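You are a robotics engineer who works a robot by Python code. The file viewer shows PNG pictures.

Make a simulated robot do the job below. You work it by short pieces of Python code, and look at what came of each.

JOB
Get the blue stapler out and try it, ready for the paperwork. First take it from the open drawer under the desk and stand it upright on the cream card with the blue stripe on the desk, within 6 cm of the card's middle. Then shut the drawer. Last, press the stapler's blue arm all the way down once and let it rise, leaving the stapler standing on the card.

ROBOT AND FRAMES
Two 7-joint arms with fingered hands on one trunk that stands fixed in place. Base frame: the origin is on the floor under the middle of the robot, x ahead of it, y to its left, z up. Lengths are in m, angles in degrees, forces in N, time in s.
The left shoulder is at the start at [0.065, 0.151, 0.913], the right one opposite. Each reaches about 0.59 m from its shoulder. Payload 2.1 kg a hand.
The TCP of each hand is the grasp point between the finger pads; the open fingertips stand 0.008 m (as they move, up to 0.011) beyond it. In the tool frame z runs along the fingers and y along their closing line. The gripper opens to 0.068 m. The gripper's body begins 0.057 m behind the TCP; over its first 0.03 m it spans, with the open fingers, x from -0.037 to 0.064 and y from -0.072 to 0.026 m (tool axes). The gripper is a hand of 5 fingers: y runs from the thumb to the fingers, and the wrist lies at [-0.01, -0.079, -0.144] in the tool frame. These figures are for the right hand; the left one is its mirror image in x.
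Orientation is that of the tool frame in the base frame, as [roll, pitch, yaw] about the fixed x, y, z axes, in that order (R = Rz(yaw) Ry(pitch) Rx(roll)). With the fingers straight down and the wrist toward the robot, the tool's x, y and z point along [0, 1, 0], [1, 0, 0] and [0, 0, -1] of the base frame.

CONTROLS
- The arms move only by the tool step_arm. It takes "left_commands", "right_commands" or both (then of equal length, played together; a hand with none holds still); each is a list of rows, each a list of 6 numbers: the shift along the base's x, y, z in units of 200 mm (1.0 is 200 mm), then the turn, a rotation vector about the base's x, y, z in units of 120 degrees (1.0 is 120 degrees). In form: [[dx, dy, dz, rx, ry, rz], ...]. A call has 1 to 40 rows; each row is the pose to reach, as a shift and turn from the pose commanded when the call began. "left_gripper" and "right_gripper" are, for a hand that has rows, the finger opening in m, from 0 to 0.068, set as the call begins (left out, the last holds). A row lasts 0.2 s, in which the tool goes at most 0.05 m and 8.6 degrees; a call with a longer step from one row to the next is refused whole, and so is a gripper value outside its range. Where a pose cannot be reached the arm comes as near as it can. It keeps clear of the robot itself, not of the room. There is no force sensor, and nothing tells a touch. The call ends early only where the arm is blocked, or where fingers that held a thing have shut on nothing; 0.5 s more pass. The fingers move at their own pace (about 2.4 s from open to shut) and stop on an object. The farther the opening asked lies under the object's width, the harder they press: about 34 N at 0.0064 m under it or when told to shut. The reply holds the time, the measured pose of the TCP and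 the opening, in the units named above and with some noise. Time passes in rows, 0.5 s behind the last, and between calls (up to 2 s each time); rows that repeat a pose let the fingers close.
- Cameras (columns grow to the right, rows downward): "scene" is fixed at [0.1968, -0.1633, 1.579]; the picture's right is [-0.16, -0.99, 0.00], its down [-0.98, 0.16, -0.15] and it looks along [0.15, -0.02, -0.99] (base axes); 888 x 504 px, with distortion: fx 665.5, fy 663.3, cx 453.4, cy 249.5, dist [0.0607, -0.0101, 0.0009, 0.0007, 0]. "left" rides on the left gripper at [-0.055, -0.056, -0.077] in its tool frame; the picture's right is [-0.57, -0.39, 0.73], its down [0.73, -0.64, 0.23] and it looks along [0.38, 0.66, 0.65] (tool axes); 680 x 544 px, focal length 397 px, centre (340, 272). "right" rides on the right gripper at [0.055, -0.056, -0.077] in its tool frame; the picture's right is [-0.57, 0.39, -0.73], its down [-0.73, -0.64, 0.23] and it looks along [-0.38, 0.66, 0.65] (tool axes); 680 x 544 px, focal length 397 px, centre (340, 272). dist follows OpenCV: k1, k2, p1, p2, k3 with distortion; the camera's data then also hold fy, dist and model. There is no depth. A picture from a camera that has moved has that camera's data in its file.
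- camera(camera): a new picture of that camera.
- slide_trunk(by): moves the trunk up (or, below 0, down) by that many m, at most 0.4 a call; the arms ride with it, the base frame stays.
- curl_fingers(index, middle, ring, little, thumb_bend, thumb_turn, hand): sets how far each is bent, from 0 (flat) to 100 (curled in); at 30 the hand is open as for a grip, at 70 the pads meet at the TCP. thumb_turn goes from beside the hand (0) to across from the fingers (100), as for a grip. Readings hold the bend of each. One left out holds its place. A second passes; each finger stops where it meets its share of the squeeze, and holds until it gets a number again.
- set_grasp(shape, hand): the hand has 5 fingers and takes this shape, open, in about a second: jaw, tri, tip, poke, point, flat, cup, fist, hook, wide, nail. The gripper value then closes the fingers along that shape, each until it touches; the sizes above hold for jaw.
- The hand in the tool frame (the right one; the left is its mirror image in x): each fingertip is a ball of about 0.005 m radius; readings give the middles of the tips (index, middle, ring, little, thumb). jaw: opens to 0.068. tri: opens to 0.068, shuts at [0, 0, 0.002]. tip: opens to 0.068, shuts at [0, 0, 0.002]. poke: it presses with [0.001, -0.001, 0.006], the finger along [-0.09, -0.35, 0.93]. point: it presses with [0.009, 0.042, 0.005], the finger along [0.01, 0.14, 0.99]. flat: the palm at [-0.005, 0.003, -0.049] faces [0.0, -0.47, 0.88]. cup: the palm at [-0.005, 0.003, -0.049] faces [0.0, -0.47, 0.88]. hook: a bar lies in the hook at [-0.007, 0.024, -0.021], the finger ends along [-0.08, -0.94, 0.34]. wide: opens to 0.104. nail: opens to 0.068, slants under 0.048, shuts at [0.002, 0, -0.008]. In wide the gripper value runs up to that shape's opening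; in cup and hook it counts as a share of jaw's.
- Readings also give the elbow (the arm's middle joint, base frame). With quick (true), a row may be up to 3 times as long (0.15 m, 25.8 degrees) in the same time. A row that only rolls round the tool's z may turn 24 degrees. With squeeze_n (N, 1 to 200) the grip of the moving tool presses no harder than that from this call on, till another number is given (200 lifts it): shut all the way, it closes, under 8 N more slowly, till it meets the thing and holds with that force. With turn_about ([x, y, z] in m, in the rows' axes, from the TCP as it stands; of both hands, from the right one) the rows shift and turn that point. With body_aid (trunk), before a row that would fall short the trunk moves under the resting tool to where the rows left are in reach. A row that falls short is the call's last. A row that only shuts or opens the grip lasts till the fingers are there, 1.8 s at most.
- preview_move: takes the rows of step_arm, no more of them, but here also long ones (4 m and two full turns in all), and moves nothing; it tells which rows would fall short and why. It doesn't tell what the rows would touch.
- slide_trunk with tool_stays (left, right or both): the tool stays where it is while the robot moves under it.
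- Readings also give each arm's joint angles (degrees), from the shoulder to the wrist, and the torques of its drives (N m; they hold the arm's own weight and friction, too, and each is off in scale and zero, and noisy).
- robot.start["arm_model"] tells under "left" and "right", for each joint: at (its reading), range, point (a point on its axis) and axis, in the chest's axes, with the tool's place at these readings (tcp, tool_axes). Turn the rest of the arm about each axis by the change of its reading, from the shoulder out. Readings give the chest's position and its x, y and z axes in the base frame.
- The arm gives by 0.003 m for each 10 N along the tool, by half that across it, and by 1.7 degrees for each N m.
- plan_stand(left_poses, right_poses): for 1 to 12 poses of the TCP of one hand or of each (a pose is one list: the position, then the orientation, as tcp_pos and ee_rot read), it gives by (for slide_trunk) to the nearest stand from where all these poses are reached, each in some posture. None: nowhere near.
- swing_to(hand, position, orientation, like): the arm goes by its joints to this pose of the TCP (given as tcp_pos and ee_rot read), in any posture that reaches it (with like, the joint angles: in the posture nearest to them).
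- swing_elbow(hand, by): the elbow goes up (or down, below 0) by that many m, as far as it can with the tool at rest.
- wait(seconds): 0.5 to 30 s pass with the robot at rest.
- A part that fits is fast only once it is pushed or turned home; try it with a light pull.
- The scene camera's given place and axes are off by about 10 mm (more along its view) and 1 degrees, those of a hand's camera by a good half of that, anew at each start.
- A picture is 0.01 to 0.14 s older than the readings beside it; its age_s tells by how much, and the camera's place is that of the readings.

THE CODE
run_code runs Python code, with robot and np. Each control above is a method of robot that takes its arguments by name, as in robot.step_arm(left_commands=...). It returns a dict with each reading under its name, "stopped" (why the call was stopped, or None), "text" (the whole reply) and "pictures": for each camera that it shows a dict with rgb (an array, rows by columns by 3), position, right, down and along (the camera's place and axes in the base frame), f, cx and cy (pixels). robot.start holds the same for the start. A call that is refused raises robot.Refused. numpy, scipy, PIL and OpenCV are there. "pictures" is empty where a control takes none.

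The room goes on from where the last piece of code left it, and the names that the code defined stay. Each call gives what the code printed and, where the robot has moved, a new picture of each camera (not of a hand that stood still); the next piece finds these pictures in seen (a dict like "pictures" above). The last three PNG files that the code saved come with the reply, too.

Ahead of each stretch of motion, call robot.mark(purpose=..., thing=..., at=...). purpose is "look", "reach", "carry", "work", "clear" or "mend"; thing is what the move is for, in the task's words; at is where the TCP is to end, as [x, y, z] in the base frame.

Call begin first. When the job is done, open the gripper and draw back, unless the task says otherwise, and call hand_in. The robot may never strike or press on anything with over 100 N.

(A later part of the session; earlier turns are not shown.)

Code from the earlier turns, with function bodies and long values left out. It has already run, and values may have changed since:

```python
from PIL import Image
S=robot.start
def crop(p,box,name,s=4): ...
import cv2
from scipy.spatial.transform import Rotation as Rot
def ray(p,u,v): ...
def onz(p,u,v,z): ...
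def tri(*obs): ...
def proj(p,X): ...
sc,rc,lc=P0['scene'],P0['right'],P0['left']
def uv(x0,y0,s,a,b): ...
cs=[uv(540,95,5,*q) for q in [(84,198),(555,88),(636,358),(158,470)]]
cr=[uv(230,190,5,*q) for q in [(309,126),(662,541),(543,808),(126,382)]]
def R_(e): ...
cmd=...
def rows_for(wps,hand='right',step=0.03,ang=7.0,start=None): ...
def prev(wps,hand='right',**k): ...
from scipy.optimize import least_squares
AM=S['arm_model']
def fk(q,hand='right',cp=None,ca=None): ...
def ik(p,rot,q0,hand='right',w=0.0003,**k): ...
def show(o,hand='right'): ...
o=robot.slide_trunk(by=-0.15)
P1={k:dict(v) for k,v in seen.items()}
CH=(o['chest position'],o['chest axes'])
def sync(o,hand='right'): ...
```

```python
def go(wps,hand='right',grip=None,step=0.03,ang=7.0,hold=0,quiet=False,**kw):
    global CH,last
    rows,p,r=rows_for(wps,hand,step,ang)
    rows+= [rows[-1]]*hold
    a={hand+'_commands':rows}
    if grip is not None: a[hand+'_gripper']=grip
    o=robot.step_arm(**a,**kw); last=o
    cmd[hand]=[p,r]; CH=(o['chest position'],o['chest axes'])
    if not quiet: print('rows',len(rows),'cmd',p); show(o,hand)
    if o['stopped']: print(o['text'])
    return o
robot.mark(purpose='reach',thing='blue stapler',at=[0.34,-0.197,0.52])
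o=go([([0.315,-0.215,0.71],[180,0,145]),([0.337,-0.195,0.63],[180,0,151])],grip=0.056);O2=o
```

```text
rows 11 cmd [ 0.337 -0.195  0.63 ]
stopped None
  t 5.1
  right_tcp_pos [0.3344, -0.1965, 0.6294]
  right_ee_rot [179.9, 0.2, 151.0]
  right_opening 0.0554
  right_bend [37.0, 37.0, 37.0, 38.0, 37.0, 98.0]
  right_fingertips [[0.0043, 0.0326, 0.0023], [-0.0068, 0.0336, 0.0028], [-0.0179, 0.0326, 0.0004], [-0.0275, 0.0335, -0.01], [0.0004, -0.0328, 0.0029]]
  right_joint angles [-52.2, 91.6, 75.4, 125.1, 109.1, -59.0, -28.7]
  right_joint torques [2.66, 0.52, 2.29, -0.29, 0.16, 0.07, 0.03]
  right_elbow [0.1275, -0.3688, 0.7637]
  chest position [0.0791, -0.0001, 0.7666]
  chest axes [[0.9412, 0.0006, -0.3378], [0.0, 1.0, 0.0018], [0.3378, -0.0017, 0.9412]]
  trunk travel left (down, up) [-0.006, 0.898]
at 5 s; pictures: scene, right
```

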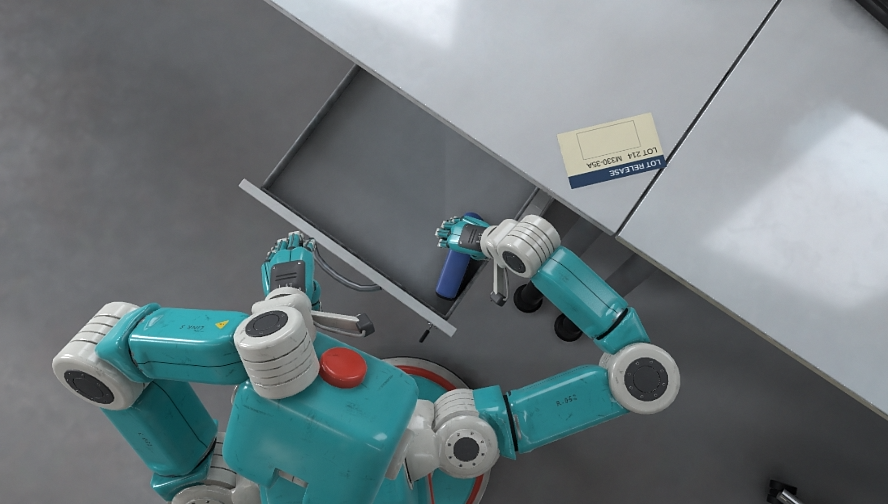

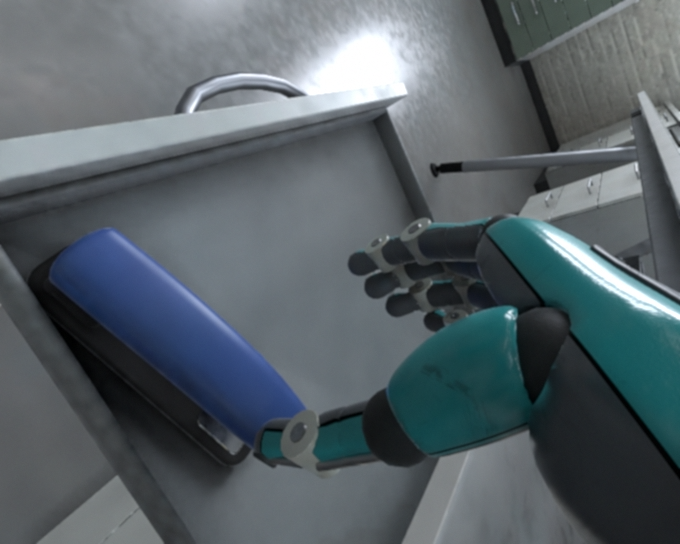

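```python
def avg(cam,n=5):
    L=[robot.camera(camera=cam) for _ in range(n)]
    ps=[l['pictures'][cam] for l in L]
    p=dict(ps[-1]); p['f32']=np.mean([q['rgb'].astype(float) for q in ps],0); p['rgb']=p['f32'].round().astype(np.uint8)
    for k in ('position','right','down','along'): p[k]=np.mean([q[k] for q in ps],0)
    return p,L[-1]
def cropg(p,box,name,s=4,g=0.6):
    a=p.get('f32',p['rgb'].astype(float)); a=(255*(a/255)**g).clip(0,255).astype(np.uint8)
    im=Image.fromarray(a).crop(box); im.resize((im.width*s,im.height*s),Image.BICUBIC).save(name)
r2,l=avg('right');print(l['text'])
s2,_=avg('scene')
print({k:v for k,v in r2.items() if k not in('rgb','f32')})
cropg(r2,(0,200,330,544),'c1.png',3)
cropg(r2,(150,50,450,250),'c2.png',4,0.8)
cropg(s2,(410,180,570,340),'c3.png',6,0.7)
```

```text
taken
{'position': array([ 0.2582, -0.2183,  0.7047]), 'right': array([0.6806, 0.0634, 0.7299]), 'down': array([ 0.3325, -0.9145, -0.2305]), 'along': array([ 0.6529,  0.3995, -0.6434]), 'f': 397.0, 'cx': 340.0, 'cy': 272.0, 'age_s': 0.036}
at 5 s; pictures: c1.png, c2.png, c3.png
```

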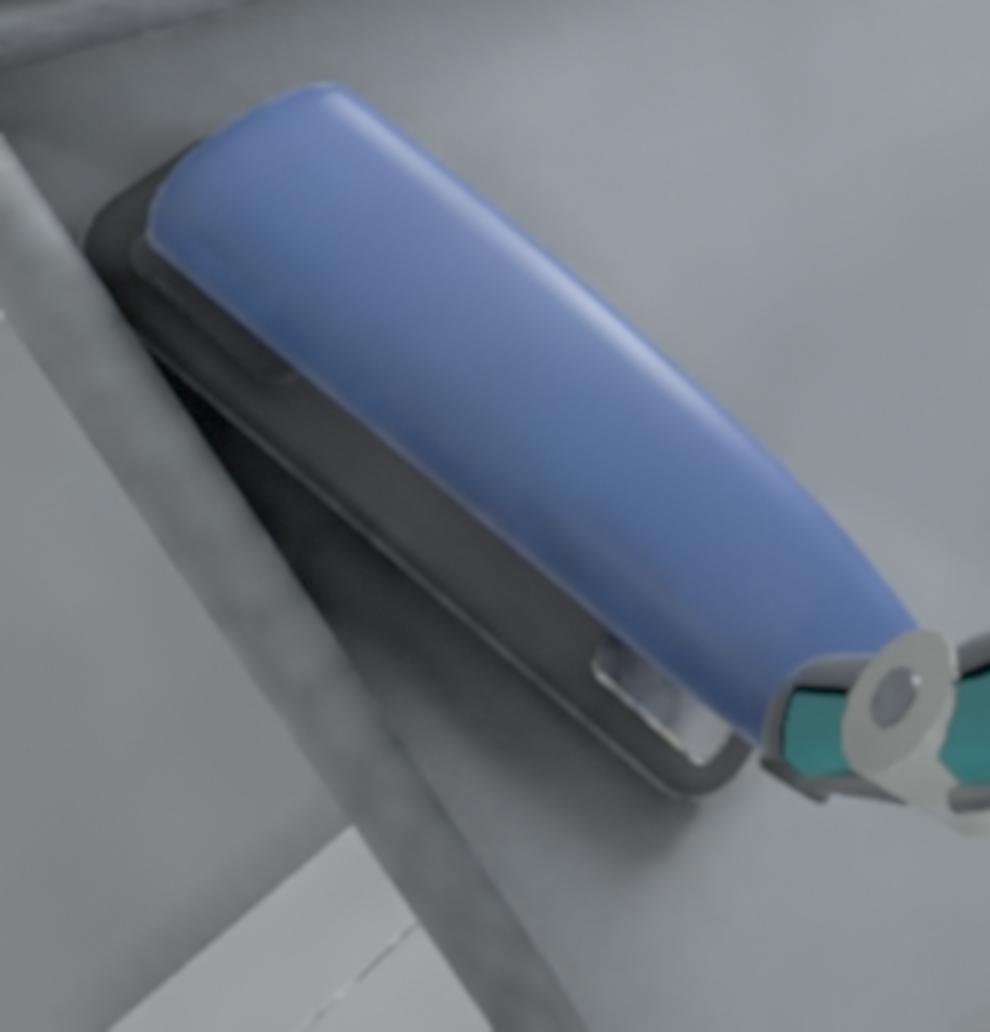

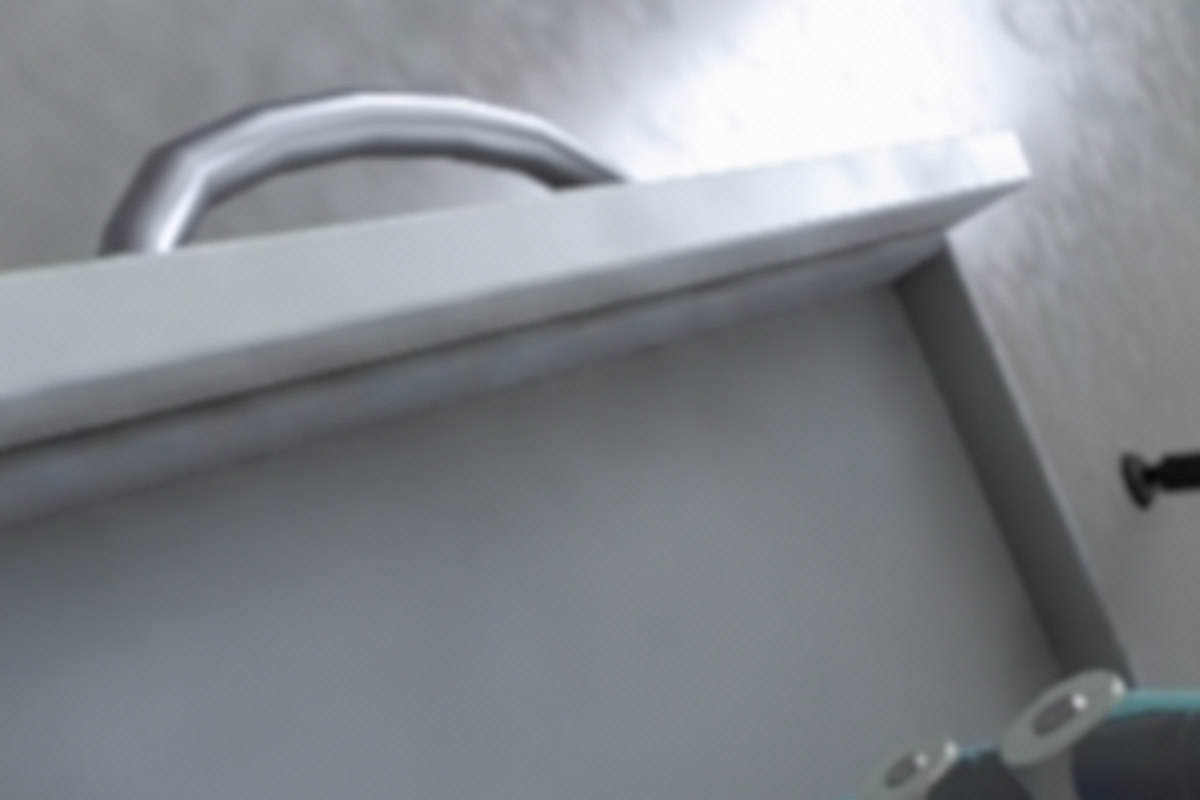

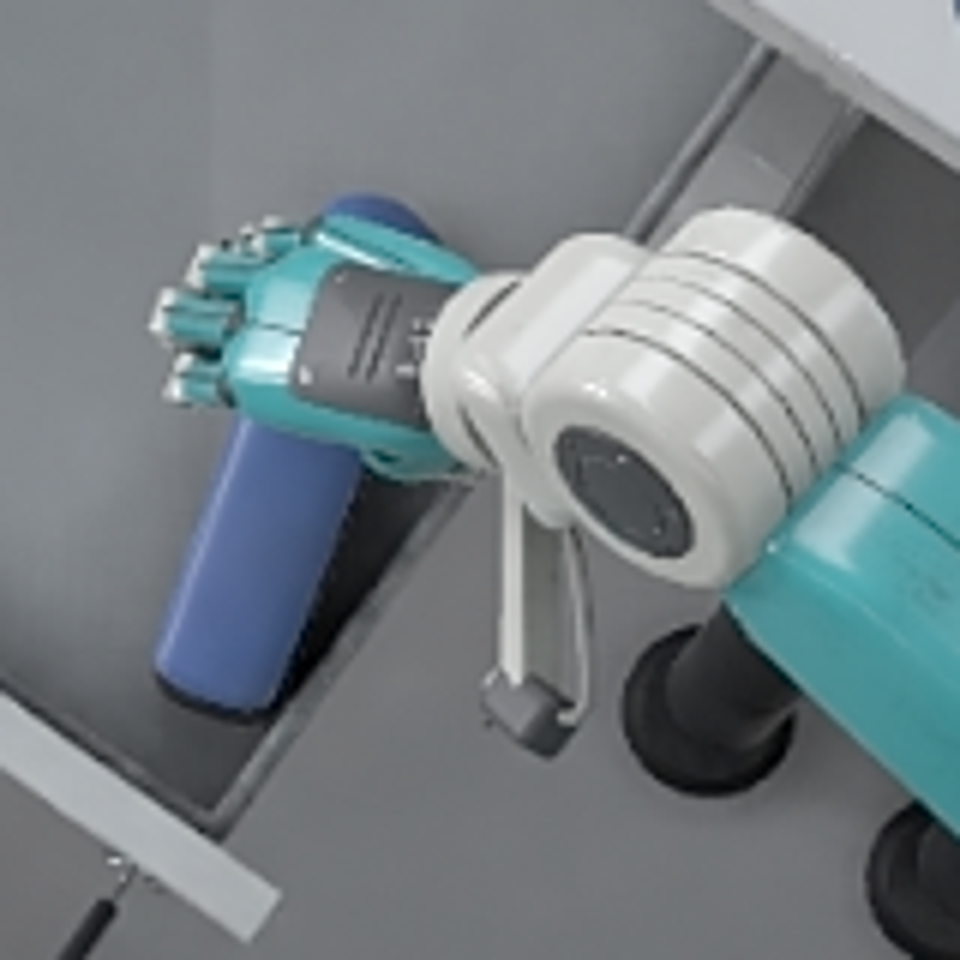

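```python
V={'s':(sc,0),'r0':(rc,1),'r1':(P1['right'],1),'r2':(r2,1),'l0':(lc,2),'l1':(P1['left'],2)}
def corr(p,e):
    B=np.stack([p['right'],p['down'],p['along']],1); B2=B@Rot.from_rotvec(e[3:]).as_matrix()
    q=dict(p);q['position']=p['position']+B@e[:3];q['right'],q['down'],q['along']=B2.T;return q
G0=dict(th=-0.785,ao=0.267,ai=0.283,bL=0.445,bR=0.038,zf=0.558,ap=0.56,bpL=0.45,bpR=0.035,zp=0.58,zpb=0.56,zd=0.74,cx=0.417,cy=-0.40,cth=-1.48,cl=0.127,cw=0.076,thd=-0.785,ad=0.49,bwL=0.425,bwR=0.055,zw=0.53,zfl=0.50)
def D(g,a,b,z,k='th'):
    c,s=np.cos(g[k]),np.sin(g[k]);return np.array([a*c-b*s,a*s+b*c,z])
def card(g,i):
    sl,sw=[(-1,1),(1,1),(1,-1),(-1,-1)][i]
    return D(g,sl*g['cl']/2,sw*g['cw']/2,g['zd'],'cth')+[g['cx'],g['cy'],0]
PT=[(lambda g:D(g,g['ai'],g['bL'],g['zf']),{'s':uv(225,165,5,96,66),'l0':uv(430,100,3,85,698),'l1':uv(380,40,3,59,833),'r2':uv(150,50,4,1031,177)}),
(lambda g:D(g,g['ao'],g['bL'],g['zf']),{'s':uv(225,165,5,68,103),'l0':uv(430,100,3,84,726),'l1':uv(380,40,3,55,866),'r2':uv(150,50,4,1013,129)}),
(lambda g:D(g,g['ai'],g['bR'],g['zf']),{'s':uv(380,160,5,384,847)}),
(lambda g:D(g,g['ao'],g['bR'],g['zf']),{'s':uv(380,160,5,357,886)}),
(lambda g:D(g,g['ap'],g['bpL'],g['zp']),{'l0':uv(430,100,3,84,190),'l1':uv(380,40,3,68,245),'r0':uv(0,0,2,379,19)}),
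(lambda g:D(g,g['ap'],g['bpL'],g['zpb']),{'l0':uv(430,100,3,104,208),'l1':uv(380,40,3,95,267),'r0':uv(0,0,2,364,38)}),
(lambda g:D(g,g['ap'],g['bpR'],g['zp']),{'r0':uv(0,150,4,822,563),'r1':uv(0,110,4,1108,615)}),
(lambda g:D(g,g['ap'],g['bpR'],g['zpb']),{'r0':uv(0,150,4,785,576),'r1':uv(0,110,4,1060,634)}),
(lambda g:D(g,g['ai'],g['bwL'],g['zw']),{'s':uv(225,165,5,178,118),'r2':uv(150,50,4,946,232)}),
(lambda g:D(g,g['ai']+0.004,g['bwL']-0.004,g['zfl']),{'r2':uv(150,50,4,893,285)}),
(lambda g:card(g,0),{'s':cs[0],'r0':cr[0],'r1':(419,154)}),
(lambda g:card(g,1),{'s':cs[1],'r0':cr[1]}),(lambda g:card(g,2),{'s':cs[2],'r0':cr[2]}),(lambda g:card(g,3),{'s':cs[3],'r0':cr[3]})]
FP={'anvil':{'r2':uv(0,200,3,700,765),'r1':uv(0,110,4,558,338),'r0':uv(0,150,4,355,352)},
'low':{'r0':uv(0,150,4,333,738),'r1':uv(0,110,4,436,860),'s':uv(380,160,5,738,375)},
'foot1':{'s':uv(380,160,5,740,692),'r1':(21,380)},'foot2':{'s':uv(380,160,5,945,835),'r1':(19,452)}}
ZP={'foot1':(0.01,0.01),'foot2':(0.01,0.01)}
LN=[(lambda g:(D(g,g['ao'],0,g['zf']),D(g,g['ao'],1,g['zf'])),[('r2',uv(150,50,4,0,275)),('r2',(0,140))]),
(lambda g:(D(g,g['ai'],0,g['zf']),D(g,g['ai'],1,g['zf'])),[('r2',uv(150,50,4,0,400)),('l1',uv(380,40,3,900,853)),('l0',uv(430,100,3,750,733))]),
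(lambda g:(D(g,g['ap'],0,g['zp']),D(g,g['ap'],1,g['zp'])),[('r1',uv(0,110,4,1052,0)),('l1',uv(380,40,3,640,0))]),
(lambda g:(D(g,g['ap'],0,g['zpb']),D(g,g['ap'],1,g['zpb'])),[('r1',uv(0,110,4,1001,0)),('l1',uv(380,40,3,750,0)),('r2',(401,543)),('r2',(438,459))]),
(lambda g:(D(g,0,g['bwR'],g['zw']),D(g,1,g['bwR'],g['zw'])),[('s',uv(380,160,5,340,797)),('s',uv(380,160,5,800,145))]),
(lambda g:(D(g,0,g['bwR']+0.004,g['zw']),D(g,1,g['bwR']+0.004,g['zw'])),[('r2',uv(0,200,3,0,128)),('r2',uv(0,200,3,225,460)),('r2',uv(0,200,3,590,1030)),('r1',uv(0,110,4,0,408)),('r1',uv(0,110,4,1040,545)),('r0',uv(0,150,4,0,450))]),
(lambda g:(D(g,0,g['bwR'],g['zfl']-0.004),D(g,1,g['bwR'],g['zfl']-0.004)),[('r2',uv(0,200,3,0,315)),('r2',uv(0,200,3,495,1030)),('r1',uv(0,110,4,0,478)),('r1',uv(0,110,4,925,580)),('r0',uv(0,150,4,333,508))]),
(lambda g:(D(g,0,g['bwL'],g['zw']),D(g,1,g['bwL'],g['zw'])),[('l1',uv(380,40,3,131,825)),('l1',uv(380,40,3,168,290)),('r2',uv(150,50,4,1135,680))]),
(lambda g:(D(g,g['ad'],0,g['zd'],'thd'),D(g,g['ad'],1,g['zd'],'thd')),[('s',uv(540,95,5,0,438)),('s',uv(540,95,5,350,682)),('s',(272,0)),('r0',uv(230,190,5,20,0)),('r0',uv(230,190,5,78,830)),('r0',(219,0)),('r1',(344,0)),('r1',(378,230)),('l0',uv(430,100,3,0,118)),('l0',uv(430,100,3,335,0)),('l1',uv(380,40,3,0,35))])]
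def BA():
    gk=list(G0);fk_=list(FP)
    x0=np.r_[np.zeros(18),[G0[k] for k in gk],np.concatenate([tri(*[(V[v][0],*q) for v,q in FP[k].items()])[0] for k in fk_]),np.zeros(6*len(V))]
    def un(x):
        E=x[:18].reshape(3,6);g=dict(zip(gk,x[18:18+len(gk)]));F=dict(zip(fk_,x[18+len(gk):18+len(gk)+3*len(fk_)].reshape(-1,3)));N=x[-6*len(V):].reshape(-1,6)
        return E,g,F,N,{v:corr(p,E[i]+N[j]) for j,(v,(p,i)) in enumerate(V.items())}
    def f(x,pr=False):
        E,g,F,N,W=un(x);r=[]
        for fn,ob in PT:
            for v,q in ob.items():
                e=proj(W[v],fn(g))[0]-q;r+=list(e/0.7)
                if pr and np.abs(e).max()>1.2:print('pt',v,q,e)
        for k,ob in FP.items():
            for v,q in ob.items():
                e=proj(W[v],F[k])[0]-q;r+=list(e/(2 if 'foot' in k else 1.0))
                if pr and np.abs(e).max()>1.2:print(k,v,e)
            if k in ZP:r.append((F[k][2]-ZP[k][0])/ZP[k][1])
        for fn,ob in LN:
            A,B=fn(g)
            for v,q in ob:
                o_,d=ray(W[v],*q);n=np.cross(A-o_,B-o_);e=n@d/np.linalg.norm(n)*W[v]['f'];r.append(e/0.9)
                if pr and abs(e)>1.2:print('ln',v,q,e)
        r+=list(E[0]/[.008,.008,.015,.012,.012,.012])+list((E[1:]/[.004,.004,.006,.008,.008,.008]).ravel())
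        r+=list((N/[.0006,.0006,.0006,.0015,.0015,.0015]).ravel())
        return np.array(r)
    s=least_squares(f,x0,loss='soft_l1',f_scale=2,x_scale=0.01);f(s.x,True)
    cov=np.linalg.pinv(s.jac.T@s.jac);sd=np.sqrt(np.diag(cov))
    E,g,F,N,W=un(s.x);print('cost',s.cost);print(E);print(sd[:18].reshape(3,6));print({k:(round(float(v),4),round(float(sd[18+i]),4)) for i,(k,v) in enumerate(g.items())});print(F)
    return E,g,F,W
E,g,F,W=BA()
def tips(o,hand='right'): return np.array(o[hand+'_tcp_pos'])+R_(o[hand+'_ee_rot']).apply(np.array(o[hand+'_fingertips']))
print(proj(r2,tips(O2)),proj(W['r2'],tips(O2)))
print(proj(rc,tips(S)),proj(W['r0'],tips(S)))
cropg(r2,(230,200,480,490),'c1.png',4,0.7)
```

```text
pt r2 (407.25, 93.75) [1.3217 2.1316]
pt r2 (386.0, 107.5) [-0.1091 -1.4643]
pt r2 (372.75, 120.75) [-3.6714 -0.8345]
pt r1 (419, 154) [-1.2449 -0.1767]
foot1 s [-0.5235  1.665 ]
ln r2 (74.5, 352.83333333333337) -1.9843291793672544
ln r2 (-0.5, 304.5) 2.6812331957723505
ln l1 (379.5, 51.166666666666664) -1.77773836722519
cost 41.142759963114685
[[ 0.0003 -0.0019 -0.0041 -0.0032 -0.0069  0.0037]
 [-0.0057  0.0025 -0.0088 -0.0046  0.0048 -0.0073]
 [-0.0019  0.0007 -0.0026 -0.0084  0.0012  0.0039]]
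[[0.004  0.0044 0.0054 0.0046 0.0043 0.0059]
 [0.003  0.0017 0.0032 0.0046 0.0038 0.0042]
 [0.0033 0.0025 0.0035 0.0053 0.0048 0.0047]]
{'th': (-0.7832, 0.0057), 'ao': (0.2619, 0.0015), 'ai': (0.2774, 0.0014), 'bL': (0.4679, 0.004), 'bR': (0.0425, 0.0024), 'zf': (0.522, 0.0049), 'ap': (0.563, 0.0029), 'bpL': (0.474, 0.0047), 'bpR': (0.0375, 0.0024), 'zp': (0.5478, 0.0052), 'zpb': (0.525, 0.0053), 'zd': (0.7343, 0.0045), 'cx': (0.4177, 0.0024), 'cy': (-0.4034, 0.0021), 'cth': (-1.5037, 0.0072), 'cl': (0.1271, 0.001), 'cw': (0.0761, 0.0008), 'thd': (-0.7836, 0.0062), 'ad': (0.4902, 0.0019), 'bwL': (0.4435, 0.0041), 'bwR': (0.0648, 0.0023), 'zw': (0.5039, 0.0051), 'zfl': (0.4806, 0.0053)}
{'anvil': array([ 0.3963, -0.235 ,  0.4864]), 'low': array([ 0.4316, -0.3694,  0.0253]), 'foot1': array([ 0.2804, -0.3416,  0.0089]), 'foot2': array([ 0.2   , -0.4232,  0.0092])}
[[360.9454 269.8495]
 [378.9101 292.5665]
 [400.7649 316.3528]
 [441.7692 329.2866]
 [263.4731 473.6299]] [[373.6535 260.9917]
 [389.7622 282.6431]
 [409.8592 305.1724]
 [448.254  317.3461]
 [290.5092 441.5857]]
[[363.5834 260.0594]
 [380.5341 281.5866]
 [405.0743 303.9847]
 [445.5101 320.7256]
 [253.7455 504.7242]] [[375.5826 250.6738]
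 [390.7709 271.3342]
 [413.4738 292.6848]
 [451.5659 308.3441]
 [282.3579 466.6873]]
at 5 s; pictures: c1.png
```

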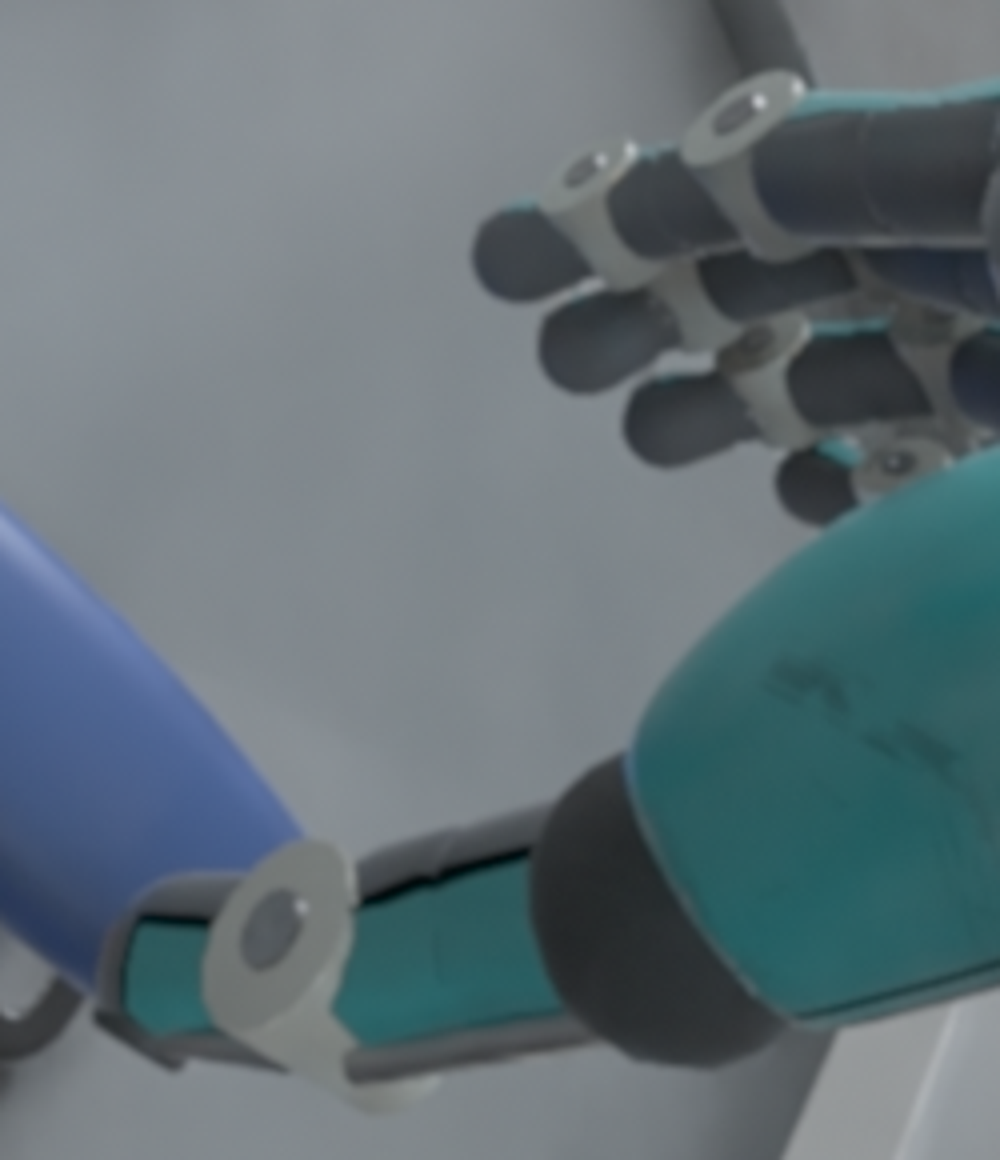

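```python
T2=tips(O2);T0=tips(S)
for i,q in enumerate([(520,255),(587,345),(668,422),(816,485)]):
    PT.append((lambda g,i=i:T2[i],{'r2':uv(230,200,4,*q)}))
E,g,F,W=BA()
print(proj(W['r2'],T2));print(proj(W['r0'],T0))
def bluemask(p):
    a=p.get('f32',p['rgb'].astype(float));m=(a[...,2]>1.35*a[...,0]+4)&(a[...,2]>1.25*a[...,1])
    n,lab,st,_=cv2.connectedComponentsWithStats(m.astype(np.uint8));return lab,st
MS={}
for v,seed in {'s':(460,255),'r0':(40,220),'r1':(60,165),'r2':(160,320)}.items():
    lab,st=bluemask(W[v]);m=(lab==lab[seed[1],seed[0]]).astype(np.uint8)
    c=max(cv2.findContours(m,cv2.RETR_EXTERNAL,cv2.CHAIN_APPROX_NONE)[0],key=len)[:,0];MS[v]=c;print(v,len(c),c.min(0),c.max(0))
for z in (0.50,0.52):
    pts=np.array([onz(W['s'],*q,z)[:2] for q in MS['s']]);print(z,cv2.minAreaRect((pts*1000).astype(np.float32)))
for z in (0.48,0.486):
    print('base edge',z,[onz(W['r2'],*uv(0,200,3,*q),z) for q in [(85,245),(160,358),(670,795),(750,750)]])
    print('   r1',[onz(W['r1'],*uv(0,110,4,*q),z) for q in [(0,393),(540,370),(585,320)]])
ims=[]
for v in MS:
    a=W[v]['rgb'].copy();a[MS[v][:,1],MS[v][:,0]]=[255,0,0];lo=np.maximum(MS[v].min(0)-15,0);hi=MS[v].max(0)+15
    a=a[lo[1]:hi[1],lo[0]:hi[0]];s=500/max(a.shape);a=cv2.resize(a,None,fx=s,fy=s);b=np.zeros((500,500,3),np.uint8);b[:a.shape[0],:a.shape[1]]=a;ims.append(b)
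Image.fromarray(np.vstack([np.hstack(ims[:2]),np.hstack(ims[2:])])).save('c1.png')
```

```text
pt r2 (407.25, 93.75) [1.3248 2.1485]
pt r2 (386.0, 107.5) [-0.1146 -1.4171]
pt r2 (372.75, 120.75) [-3.6647 -0.7714]
pt r1 (419, 154) [-1.2276 -0.2006]
pt r2 (396.5, 305.0) [-0.3502  2.1566]
pt r2 (433.5, 320.75) [ 0.1385 -1.5865]
foot1 s [-0.57    1.6896]
foot2 s [-0.8339  1.2641]
ln r2 (74.5, 352.83333333333337) -2.0923905634947237
ln r2 (-0.5, 304.5) 2.628376737061708
ln l1 (379.5, 51.166666666666664) -2.0272258905943055
cost 49.15256273331641
[[ 0.0016 -0.0027 -0.0086 -0.0026 -0.0084  0.0024]
 [-0.0011  0.0016 -0.0114 -0.0028  0.0034 -0.0076]
 [-0.005  -0.0007 -0.0054 -0.0092 -0.0006  0.0026]]
[[0.0037 0.0042 0.0047 0.0043 0.004  0.005 ]
 [0.0008 0.0009 0.0013 0.0042 0.0033 0.0034]
 [0.0029 0.0022 0.0025 0.0047 0.0048 0.0045]]
{'th': (-0.7817, 0.0048), 'ao': (0.2626, 0.0011), 'ai': (0.2781, 0.0011), 'bL': (0.4681, 0.0035), 'bR': (0.0427, 0.0022), 'zf': (0.5272, 0.002), 'ap': (0.5634, 0.0027), 'bpL': (0.4743, 0.0043), 'bpR': (0.0376, 0.0022), 'zp': (0.5531, 0.0026), 'zpb': (0.5304, 0.0025), 'zd': (0.7396, 0.0015), 'cx': (0.4185, 0.0021), 'cy': (-0.4032, 0.0012), 'cth': (-1.5025, 0.0064), 'cl': (0.1269, 0.001), 'cw': (0.0761, 0.0008), 'thd': (-0.7822, 0.0052), 'ad': (0.4908, 0.0016), 'bwL': (0.4438, 0.0036), 'bwR': (0.0651, 0.002), 'zw': (0.5091, 0.0022), 'zfl': (0.4857, 0.0026)}
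{'anvil': array([ 0.3966, -0.2347,  0.4927]), 'low': array([ 0.4335, -0.3686,  0.0279]), 'foot1': array([ 0.2822, -0.3414,  0.0089]), 'foot2': array([ 0.2015, -0.4234,  0.0092])}
[[359.8843 263.8383]
 [376.2131 285.0315]
 [396.1498 307.1566]
 [433.6385 319.1635]
 [272.7993 440.636 ]]
[[362.7827 254.5624]
 [378.25   274.7513]
 [400.7653 295.7199]
 [437.7988 311.2016]
 [264.9087 466.4693]]
s 194 [435 212] [482 298]
r0 251 [  0 202] [101 244]
r1 384 [  0 140] [158 193]
r2 559 [ 49 227] [305 447]
0.5 ((347.18524169921875, -189.99832153320312), (40.087562561035156, 149.96705627441406), 60.08253479003906)
0.52 ((344.4410095214844, -189.540771484375), (39.35062789916992, 147.21014404296875), 60.0825309753418)
base edge 0.48 [array([ 0.2759, -0.1639,  0.48  ]), array([ 0.2907, -0.1785,  0.48  ]), array([ 0.3991, -0.2407,  0.48  ]), array([ 0.4169, -0.2318,  0.48  ])]
   r1 [array([ 0.3028, -0.1839,  0.48  ]), array([ 0.3947, -0.238 ,  0.48  ]), array([ 0.4142, -0.2345,  0.48  ])]
base edge 0.486 [array([ 0.2752, -0.1655,  0.486 ]), array([ 0.2897, -0.1797,  0.486 ]), array([ 0.3953, -0.2403,  0.486 ]), array([ 0.4125, -0.2316,  0.486 ])]
   r1 [array([ 0.3007, -0.185 ,  0.486 ]), array([ 0.3913, -0.2382,  0.486 ]), array([ 0.4104, -0.2348,  0.486 ])]
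at 5 s; pictures: c1.png
```

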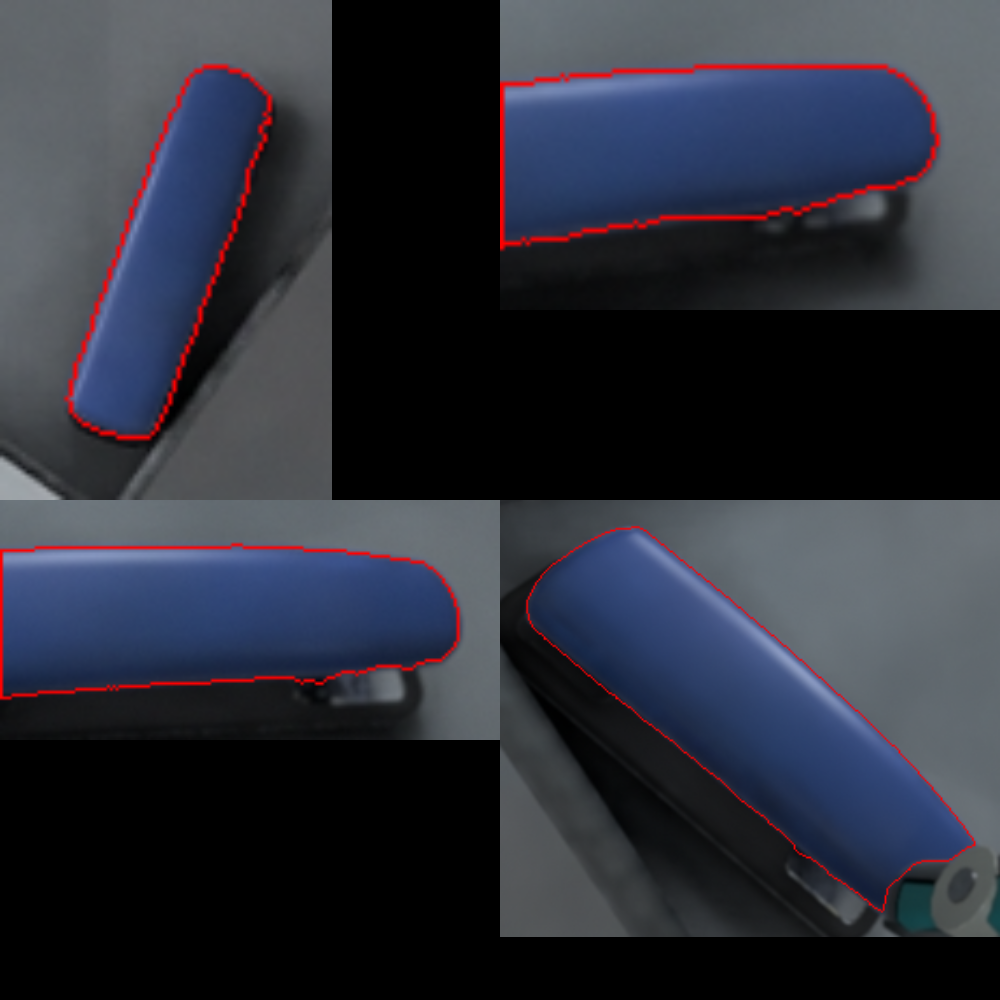

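```python
c0=np.array([0.3442,-0.1895,0]);yaw=np.radians(-29.9);ua=np.array([np.cos(yaw),np.sin(yaw),0]);va=np.array([-np.sin(yaw),np.cos(yaw),0])
def onv(p,q,v,c=None,U=None,Vv=None):
    c=c0 if c is None else c;U=ua if U is None else U;Vv=va if Vv is None else Vv
    o_,d=ray(p,*q);X=o_+d*(v-(o_-c)@Vv)/(d@Vv);return np.array([(X-c)@U,v,X[2]])
low=[(150,240),(300,378),(450,500),(600,622),(750,737)];up=[(345,90),(480,200),(620,315),(760,440),(850,540),(912,622)]
for v in (-0.017,-0.019):
    print('lower',[onv(W['r2'],uv(0,200,3,*q),v) for q in low])
    print('lower r1',[onv(W['r1'],uv(0,110,4,*q),v) for q in [(0,330),(300,308),(560,290)]])
for v in (0.010,0.014,0.018):
    print('upper',[onv(W['r2'],uv(0,200,3,*q),v) for q in up])
    print('upper r1',[onv(W['r1'],uv(0,110,4,*q),v) for q in [(0,128),(300,122),(560,140)]])
pts=np.array([onz(W['s'],*q,0.525)-c0 for q in MS['s']]);uu=pts@ua;vv=pts@va
for u in np.arange(-0.07,0.075,0.02):
    m=abs(uu-u)<0.008;print(round(u,3),vv[m&(vv<0)].mean().round(4),vv[m&(vv>0)].mean().round(4))
for q in [(160,358),(670,795)]:
  for z in (0.483,0.49):
    X=onz(W['r2'],*uv(0,200,3,*q),z)-c0;print('base',z,X@ua,X@va)
X=F['anvil']-c0;print('anvil',X@ua,X@va)
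tb=D(g,0,1,0)
for u in (-0.02,-0.01,0,0.01,0.02):
    X=c0+u*ua; print(u,'wall at v',(g['bwR']+0.004-X@tb)/(va@tb))
```

```text
lower [array([-0.0665, -0.017 ,  0.5189]), array([-0.0396, -0.017 ,  0.5179]), array([-0.0122, -0.017 ,  0.5222]), array([ 0.0176, -0.017 ,  0.5269]), array([ 0.048 , -0.017 ,  0.5345])]
lower r1 [array([-0.0444, -0.017 ,  0.5199]), array([ 0.0018, -0.017 ,  0.528 ]), array([ 0.0506, -0.017 ,  0.5359])]
lower [array([-0.0664, -0.019 ,  0.5253]), array([-0.0404, -0.019 ,  0.5243]), array([-0.0139, -0.019 ,  0.5285]), array([ 0.0149, -0.019 ,  0.5331]), array([ 0.0443, -0.019 ,  0.5404])]
lower r1 [array([-0.0456, -0.019 ,  0.5254]), array([-0.0001, -0.019 ,  0.5334]), array([ 0.0479, -0.019 ,  0.5412])]
upper [array([-0.0672,  0.01  ,  0.5357]), array([-0.0444,  0.01  ,  0.5421]), array([-0.0194,  0.01  ,  0.5489]), array([0.0091, 0.01  , 0.5539]), array([0.0332, 0.01  , 0.5532]), array([0.0549, 0.01  , 0.5495])]
upper r1 [array([-0.0417,  0.01  ,  0.5454]), array([0.0018, 0.01  , 0.5543]), array([0.0515, 0.01  , 0.553 ])]
upper [array([-0.0674,  0.014 ,  0.5276]), array([-0.0436,  0.014 ,  0.5343]), array([-0.0174,  0.014 ,  0.5414]), array([0.0124, 0.014 , 0.5467]), array([0.0377, 0.014 , 0.5459]), array([0.0603, 0.014 , 0.542 ])]
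upper r1 [array([-0.0397,  0.014 ,  0.5369]), array([0.005 , 0.014 , 0.5461]), array([0.056 , 0.014 , 0.5447])]
upper [array([-0.0676,  0.018 ,  0.5196]), array([-0.0427,  0.018 ,  0.5265]), array([-0.0153,  0.018 ,  0.5339]), array([0.0158, 0.018 , 0.5395]), array([0.0421, 0.018 , 0.5386]), array([0.0658, 0.018 , 0.5346])]
upper r1 [array([-0.0376,  0.018 ,  0.5283]), array([0.0082, 0.018 , 0.5378]), array([0.0605, 0.018 , 0.5364])]
-0.07 -0.011 0.0102
-0.05 -0.0191 0.0176
-0.03 -0.0189 0.0181
-0.01 -0.0186 0.0183
0.01 -0.0189 0.0187
0.03 -0.0183 0.0186
0.05 -0.0171 0.0177
0.07 -0.0093 0.0099
base 0.483 -0.05196836569655099 -0.017915094621063114
base 0.49 -0.05232355286647952 -0.019730865954926645
base 0.483 0.07135951835697547 -0.017815210505514916
base 0.49 0.06722132579372224 -0.01963404572189557
anvil 0.0679109971374865 -0.013053215486924286
-0.02 wall at v -0.03491797748652069
-0.01 wall at v -0.037577077370005804
0 wall at v -0.04023617725349091
0.01 wall at v -0.042895277136976
0.02 wall at v -0.04555437702046109
at 5 s; pictures: none, as the robot has not moved
```

```python
cmd['right'][0]=np.array([0.3342,-0.1962,0.629])
GP=c0-0.004*ua+[0,0,0.533]
robot.mark(purpose='reach',thing='blue stapler',at=GP.tolist())
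o=go([(GP+[0,0,0.04],[180,0,150.1],0.02),(GP,None,0.014)]);O3=o
r3,_=avg('right',4);r3c=corr(r3,E[1])
def overlay(p,lines,name,box=None,s=2,gm=0.7):
    a=p.get('f32',p['rgb'].astype(float));a=(255*(a/255)**gm).astype(np.uint8);a=cv2.resize(a,None,fx=s,fy=s,interpolation=cv2.INTER_CUBIC)
    for L,col in lines:
        q=((proj(p,np.array(L))+0.5)*s-0.5).round().astype(np.int32)
        if len(q)==1: cv2.circle(a,tuple(int(x) for x in q[0]),4,col,1)
        else: cv2.polylines(a,[q],False,col,1)
    if box: a=a[box[1]*s:box[3]*s,box[0]*s:box[2]*s]
    Image.fromarray(a).save(name)
def SP(u,v,z): return c0+u*ua+v*va+[0,0,z]
overlay(r3c,[([SP(-0.04,-0.018,0.521),SP(0.016,-0.018,0.530),SP(0.046,-0.018,0.5375)],(255,0,0)),([SP(-0.04,0.014,0.535),SP(-0.017,0.014,0.5414),SP(0.012,0.014,0.5467),SP(0.038,0.014,0.546),SP(0.06,0.014,0.542)],(255,255,0)),([SP(-0.04,-0.018,0.483),SP(0.071,-0.018,0.483)],(0,255,0)),([F['anvil']],(255,0,255))]+[([t],(255,0,0)) for t in tips(o)],'c1.png')
```

```text
rows 6 cmd [ 0.3407 -0.1875  0.533 ]
stopped None
  t 7.4
  right_tcp_pos [0.3419, -0.1838, 0.5338]
  right_ee_rot [179.7, 0.3, 150.1]
  right_opening 0.0554
  right_bend [37.0, 37.0, 37.0, 38.0, 37.0, 98.0]
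  right_fingertips [[0.0043, 0.0326, 0.0023], [-0.0068, 0.0336, 0.0028], [-0.0179, 0.0326, 0.0004], [-0.0275, 0.0335, -0.01], [0.0004, -0.0328, 0.0029]]
  right_joint angles [-46.8, 101.0, 41.0, 121.5, 99.3, -31.2, -31.0]
  right_joint torques [3.48, 0.63, 2.03, 0.38, 0.03, 0.1, 0.08]
  right_elbow [0.1537, -0.3616, 0.7657]
  chest position [0.0791, -0.0001, 0.767]
  chest axes [[0.9413, 0.0006, -0.3376], [0.0, 1.0, 0.0017], [0.3376, -0.0016, 0.9413]]
  trunk travel left (down, up) [-0.006, 0.898]
at 7 s; pictures: scene, right, c1.png
```

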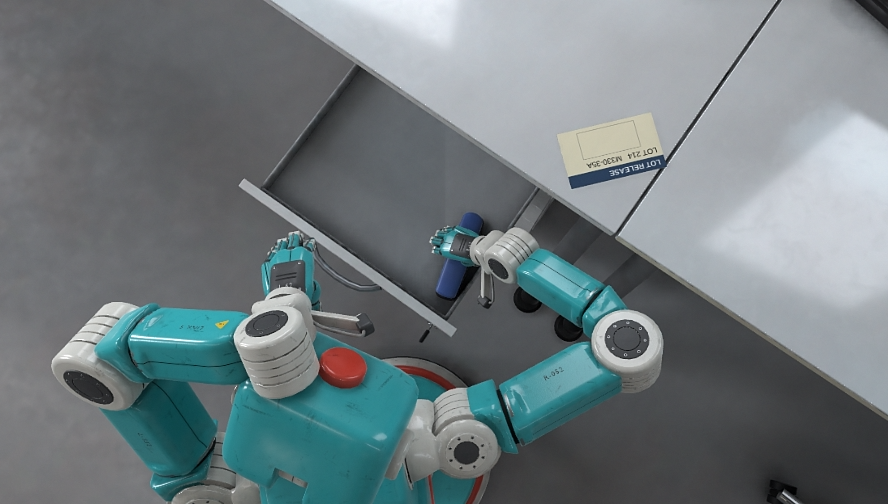

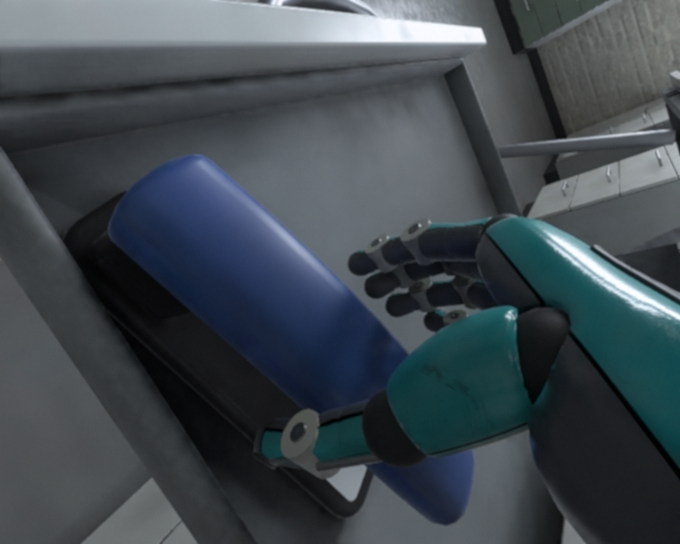

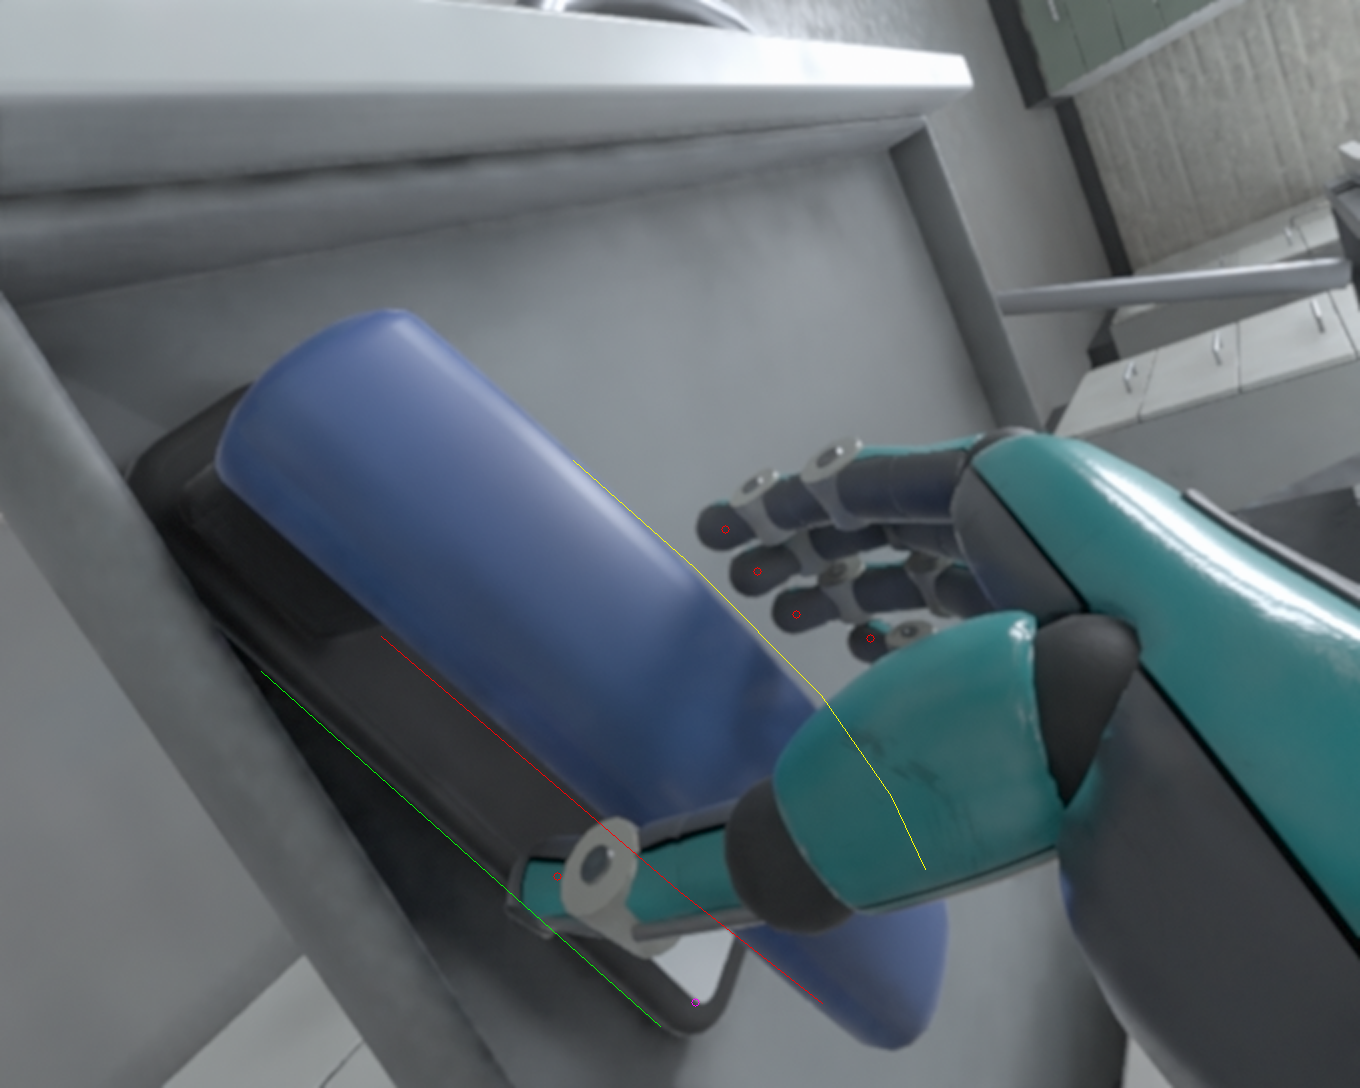

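```python
Bc=np.stack([rc['right'],rc['down'],rc['along']],1);Rt0=R_(S['right_ee_rot']).as_matrix()
CAMR=Rt0.T@Bc;CAMP=Rt0.T@(rc['position']-np.array(S['right_tcp_pos']))
def tool_of(p):
    B=np.stack([p['right'],p['down'],p['along']],1);Rt=Rot.from_matrix(B@CAMR.T);return p['position']-Rt.apply(CAMP),Rt
pt,Rt=tool_of(r3);print(CAMP,pt,Rt.as_euler('xyz',degrees=True),(pt-c0)@ua,(pt-c0)@va)
dv=float(np.clip((pt-c0)@va,0,0.003))
robot.mark(purpose='reach',thing='blue stapler',at=GP.tolist())
o=go([(cmd['right'][0]-0.8*dv*va+[0,0,0.0005],None)],grip=0.0,squeeze_n=22,hold=5);O4=o
```

```text
[ 0.0563 -0.0563 -0.0767] [ 0.3407 -0.1845  0.5337] [179.7009   0.4378 150.0506] -0.005498252699903556 0.002560190175106557
rows 6 cmd [ 0.3397 -0.1893  0.5335]
stopped None
  t 9.1
  right_tcp_pos [0.3401, -0.1869, 0.5329]
  right_ee_rot [179.7, 0.2, 150.1]
  right_opening 0.0288
  right_bend [56.0, 56.0, 56.0, 57.0, 53.0, 100.0]
  right_fingertips [[0.0045, 0.0162, 0.0036], [-0.0066, 0.0164, 0.0036], [-0.018, 0.0159, 0.0008], [-0.0278, 0.0174, -0.0073], [0.0005, -0.0241, 0.0021]]
  right_joint angles [-46.7, 100.2, 41.1, 121.3, 100.1, -31.8, -32.4]
  right_joint torques [3.13, 1.36, 2.16, 0.18, 0.14, 0.29, 0.11]
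  right_elbow [0.1525, -0.3614, 0.7641]
  chest position [0.0793, -0.0002, 0.7669]
  chest axes [[0.9412, 0.0006, -0.3379], [0.0, 1.0, 0.0018], [0.3379, -0.0017, 0.9412]]
  trunk travel left (down, up) [-0.006, 0.898]
at 9 s; pictures: scene, right
```

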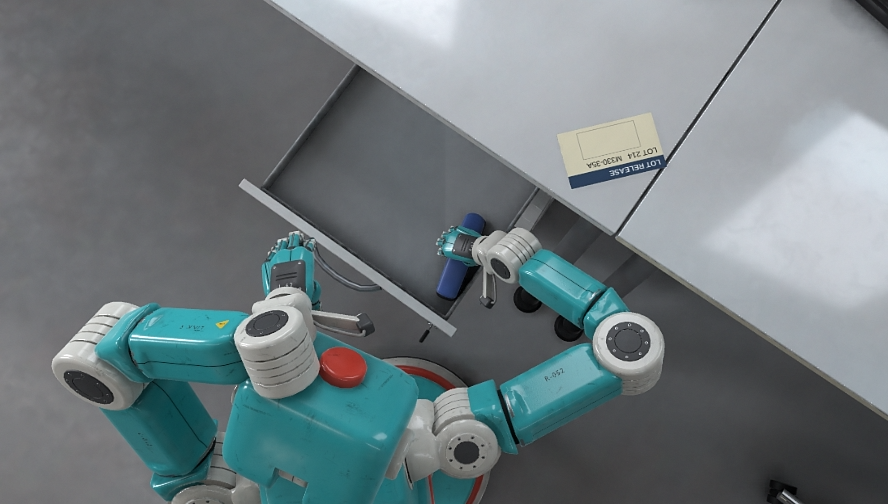

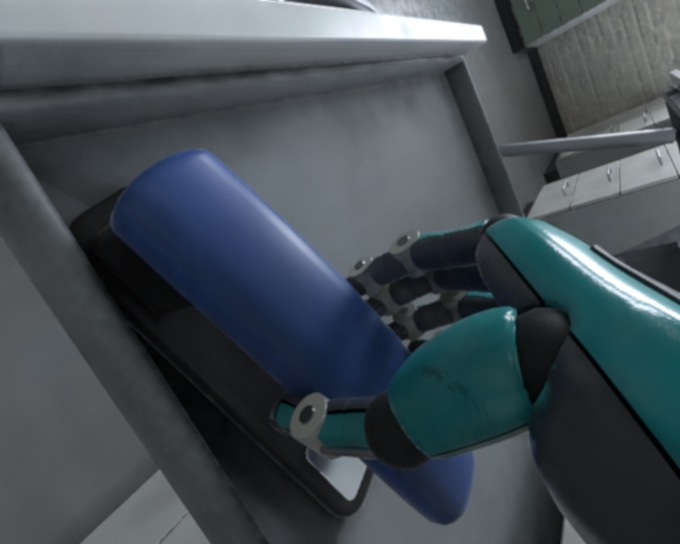

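```python
r4,_=avg('right',4)
robot.mark(purpose='carry',thing='blue stapler',at=[0.42,-0.40,0.79])
p=cmd['right'][0].copy()
o=go([(p+[0,0,0.02],None,0.01),(p+[0,0,0.075],None,0.02)]);O5=o
r5,_=avg('right',4)
Image.fromarray(np.hstack([(255*(r4['f32']/255)**.7).astype(np.uint8),(255*(r5['f32']/255)**.7).astype(np.uint8)])).save('c1.png')
```

```text
rows 5 cmd [ 0.3397 -0.1893  0.6085]
stopped None
  t 10.6
  right_tcp_pos [0.3395, -0.1875, 0.61]
  right_ee_rot [179.7, 0.1, 150.1]
  right_opening 0.0163
  right_bend [61.0, 62.0, 63.0, 59.0, 53.0, 99.0]
  right_fingertips [[0.0064, 0.0129, 0.0031], [-0.0065, 0.0123, 0.0021], [-0.0176, 0.0121, 0.0003], [-0.0273, 0.016, -0.0079], [0.0016, -0.0211, 0.0027]]
  right_joint angles [-31.8, 94.7, 48.3, 125.7, 106.1, -51.3, -26.9]
  right_joint torques [3.99, 2.53, 2.88, 0.02, 0.25, 0.25, 0.13]
  right_elbow [0.1342, -0.3636, 0.7704]
  chest position [0.0792, -0.0002, 0.767]
  chest axes [[0.9412, 0.0006, -0.3377], [0.0, 1.0, 0.0019], [0.3377, -0.0018, 0.9412]]
  trunk travel left (down, up) [-0.006, 0.898]
at 11 s; pictures: scene, right, c1.png
```

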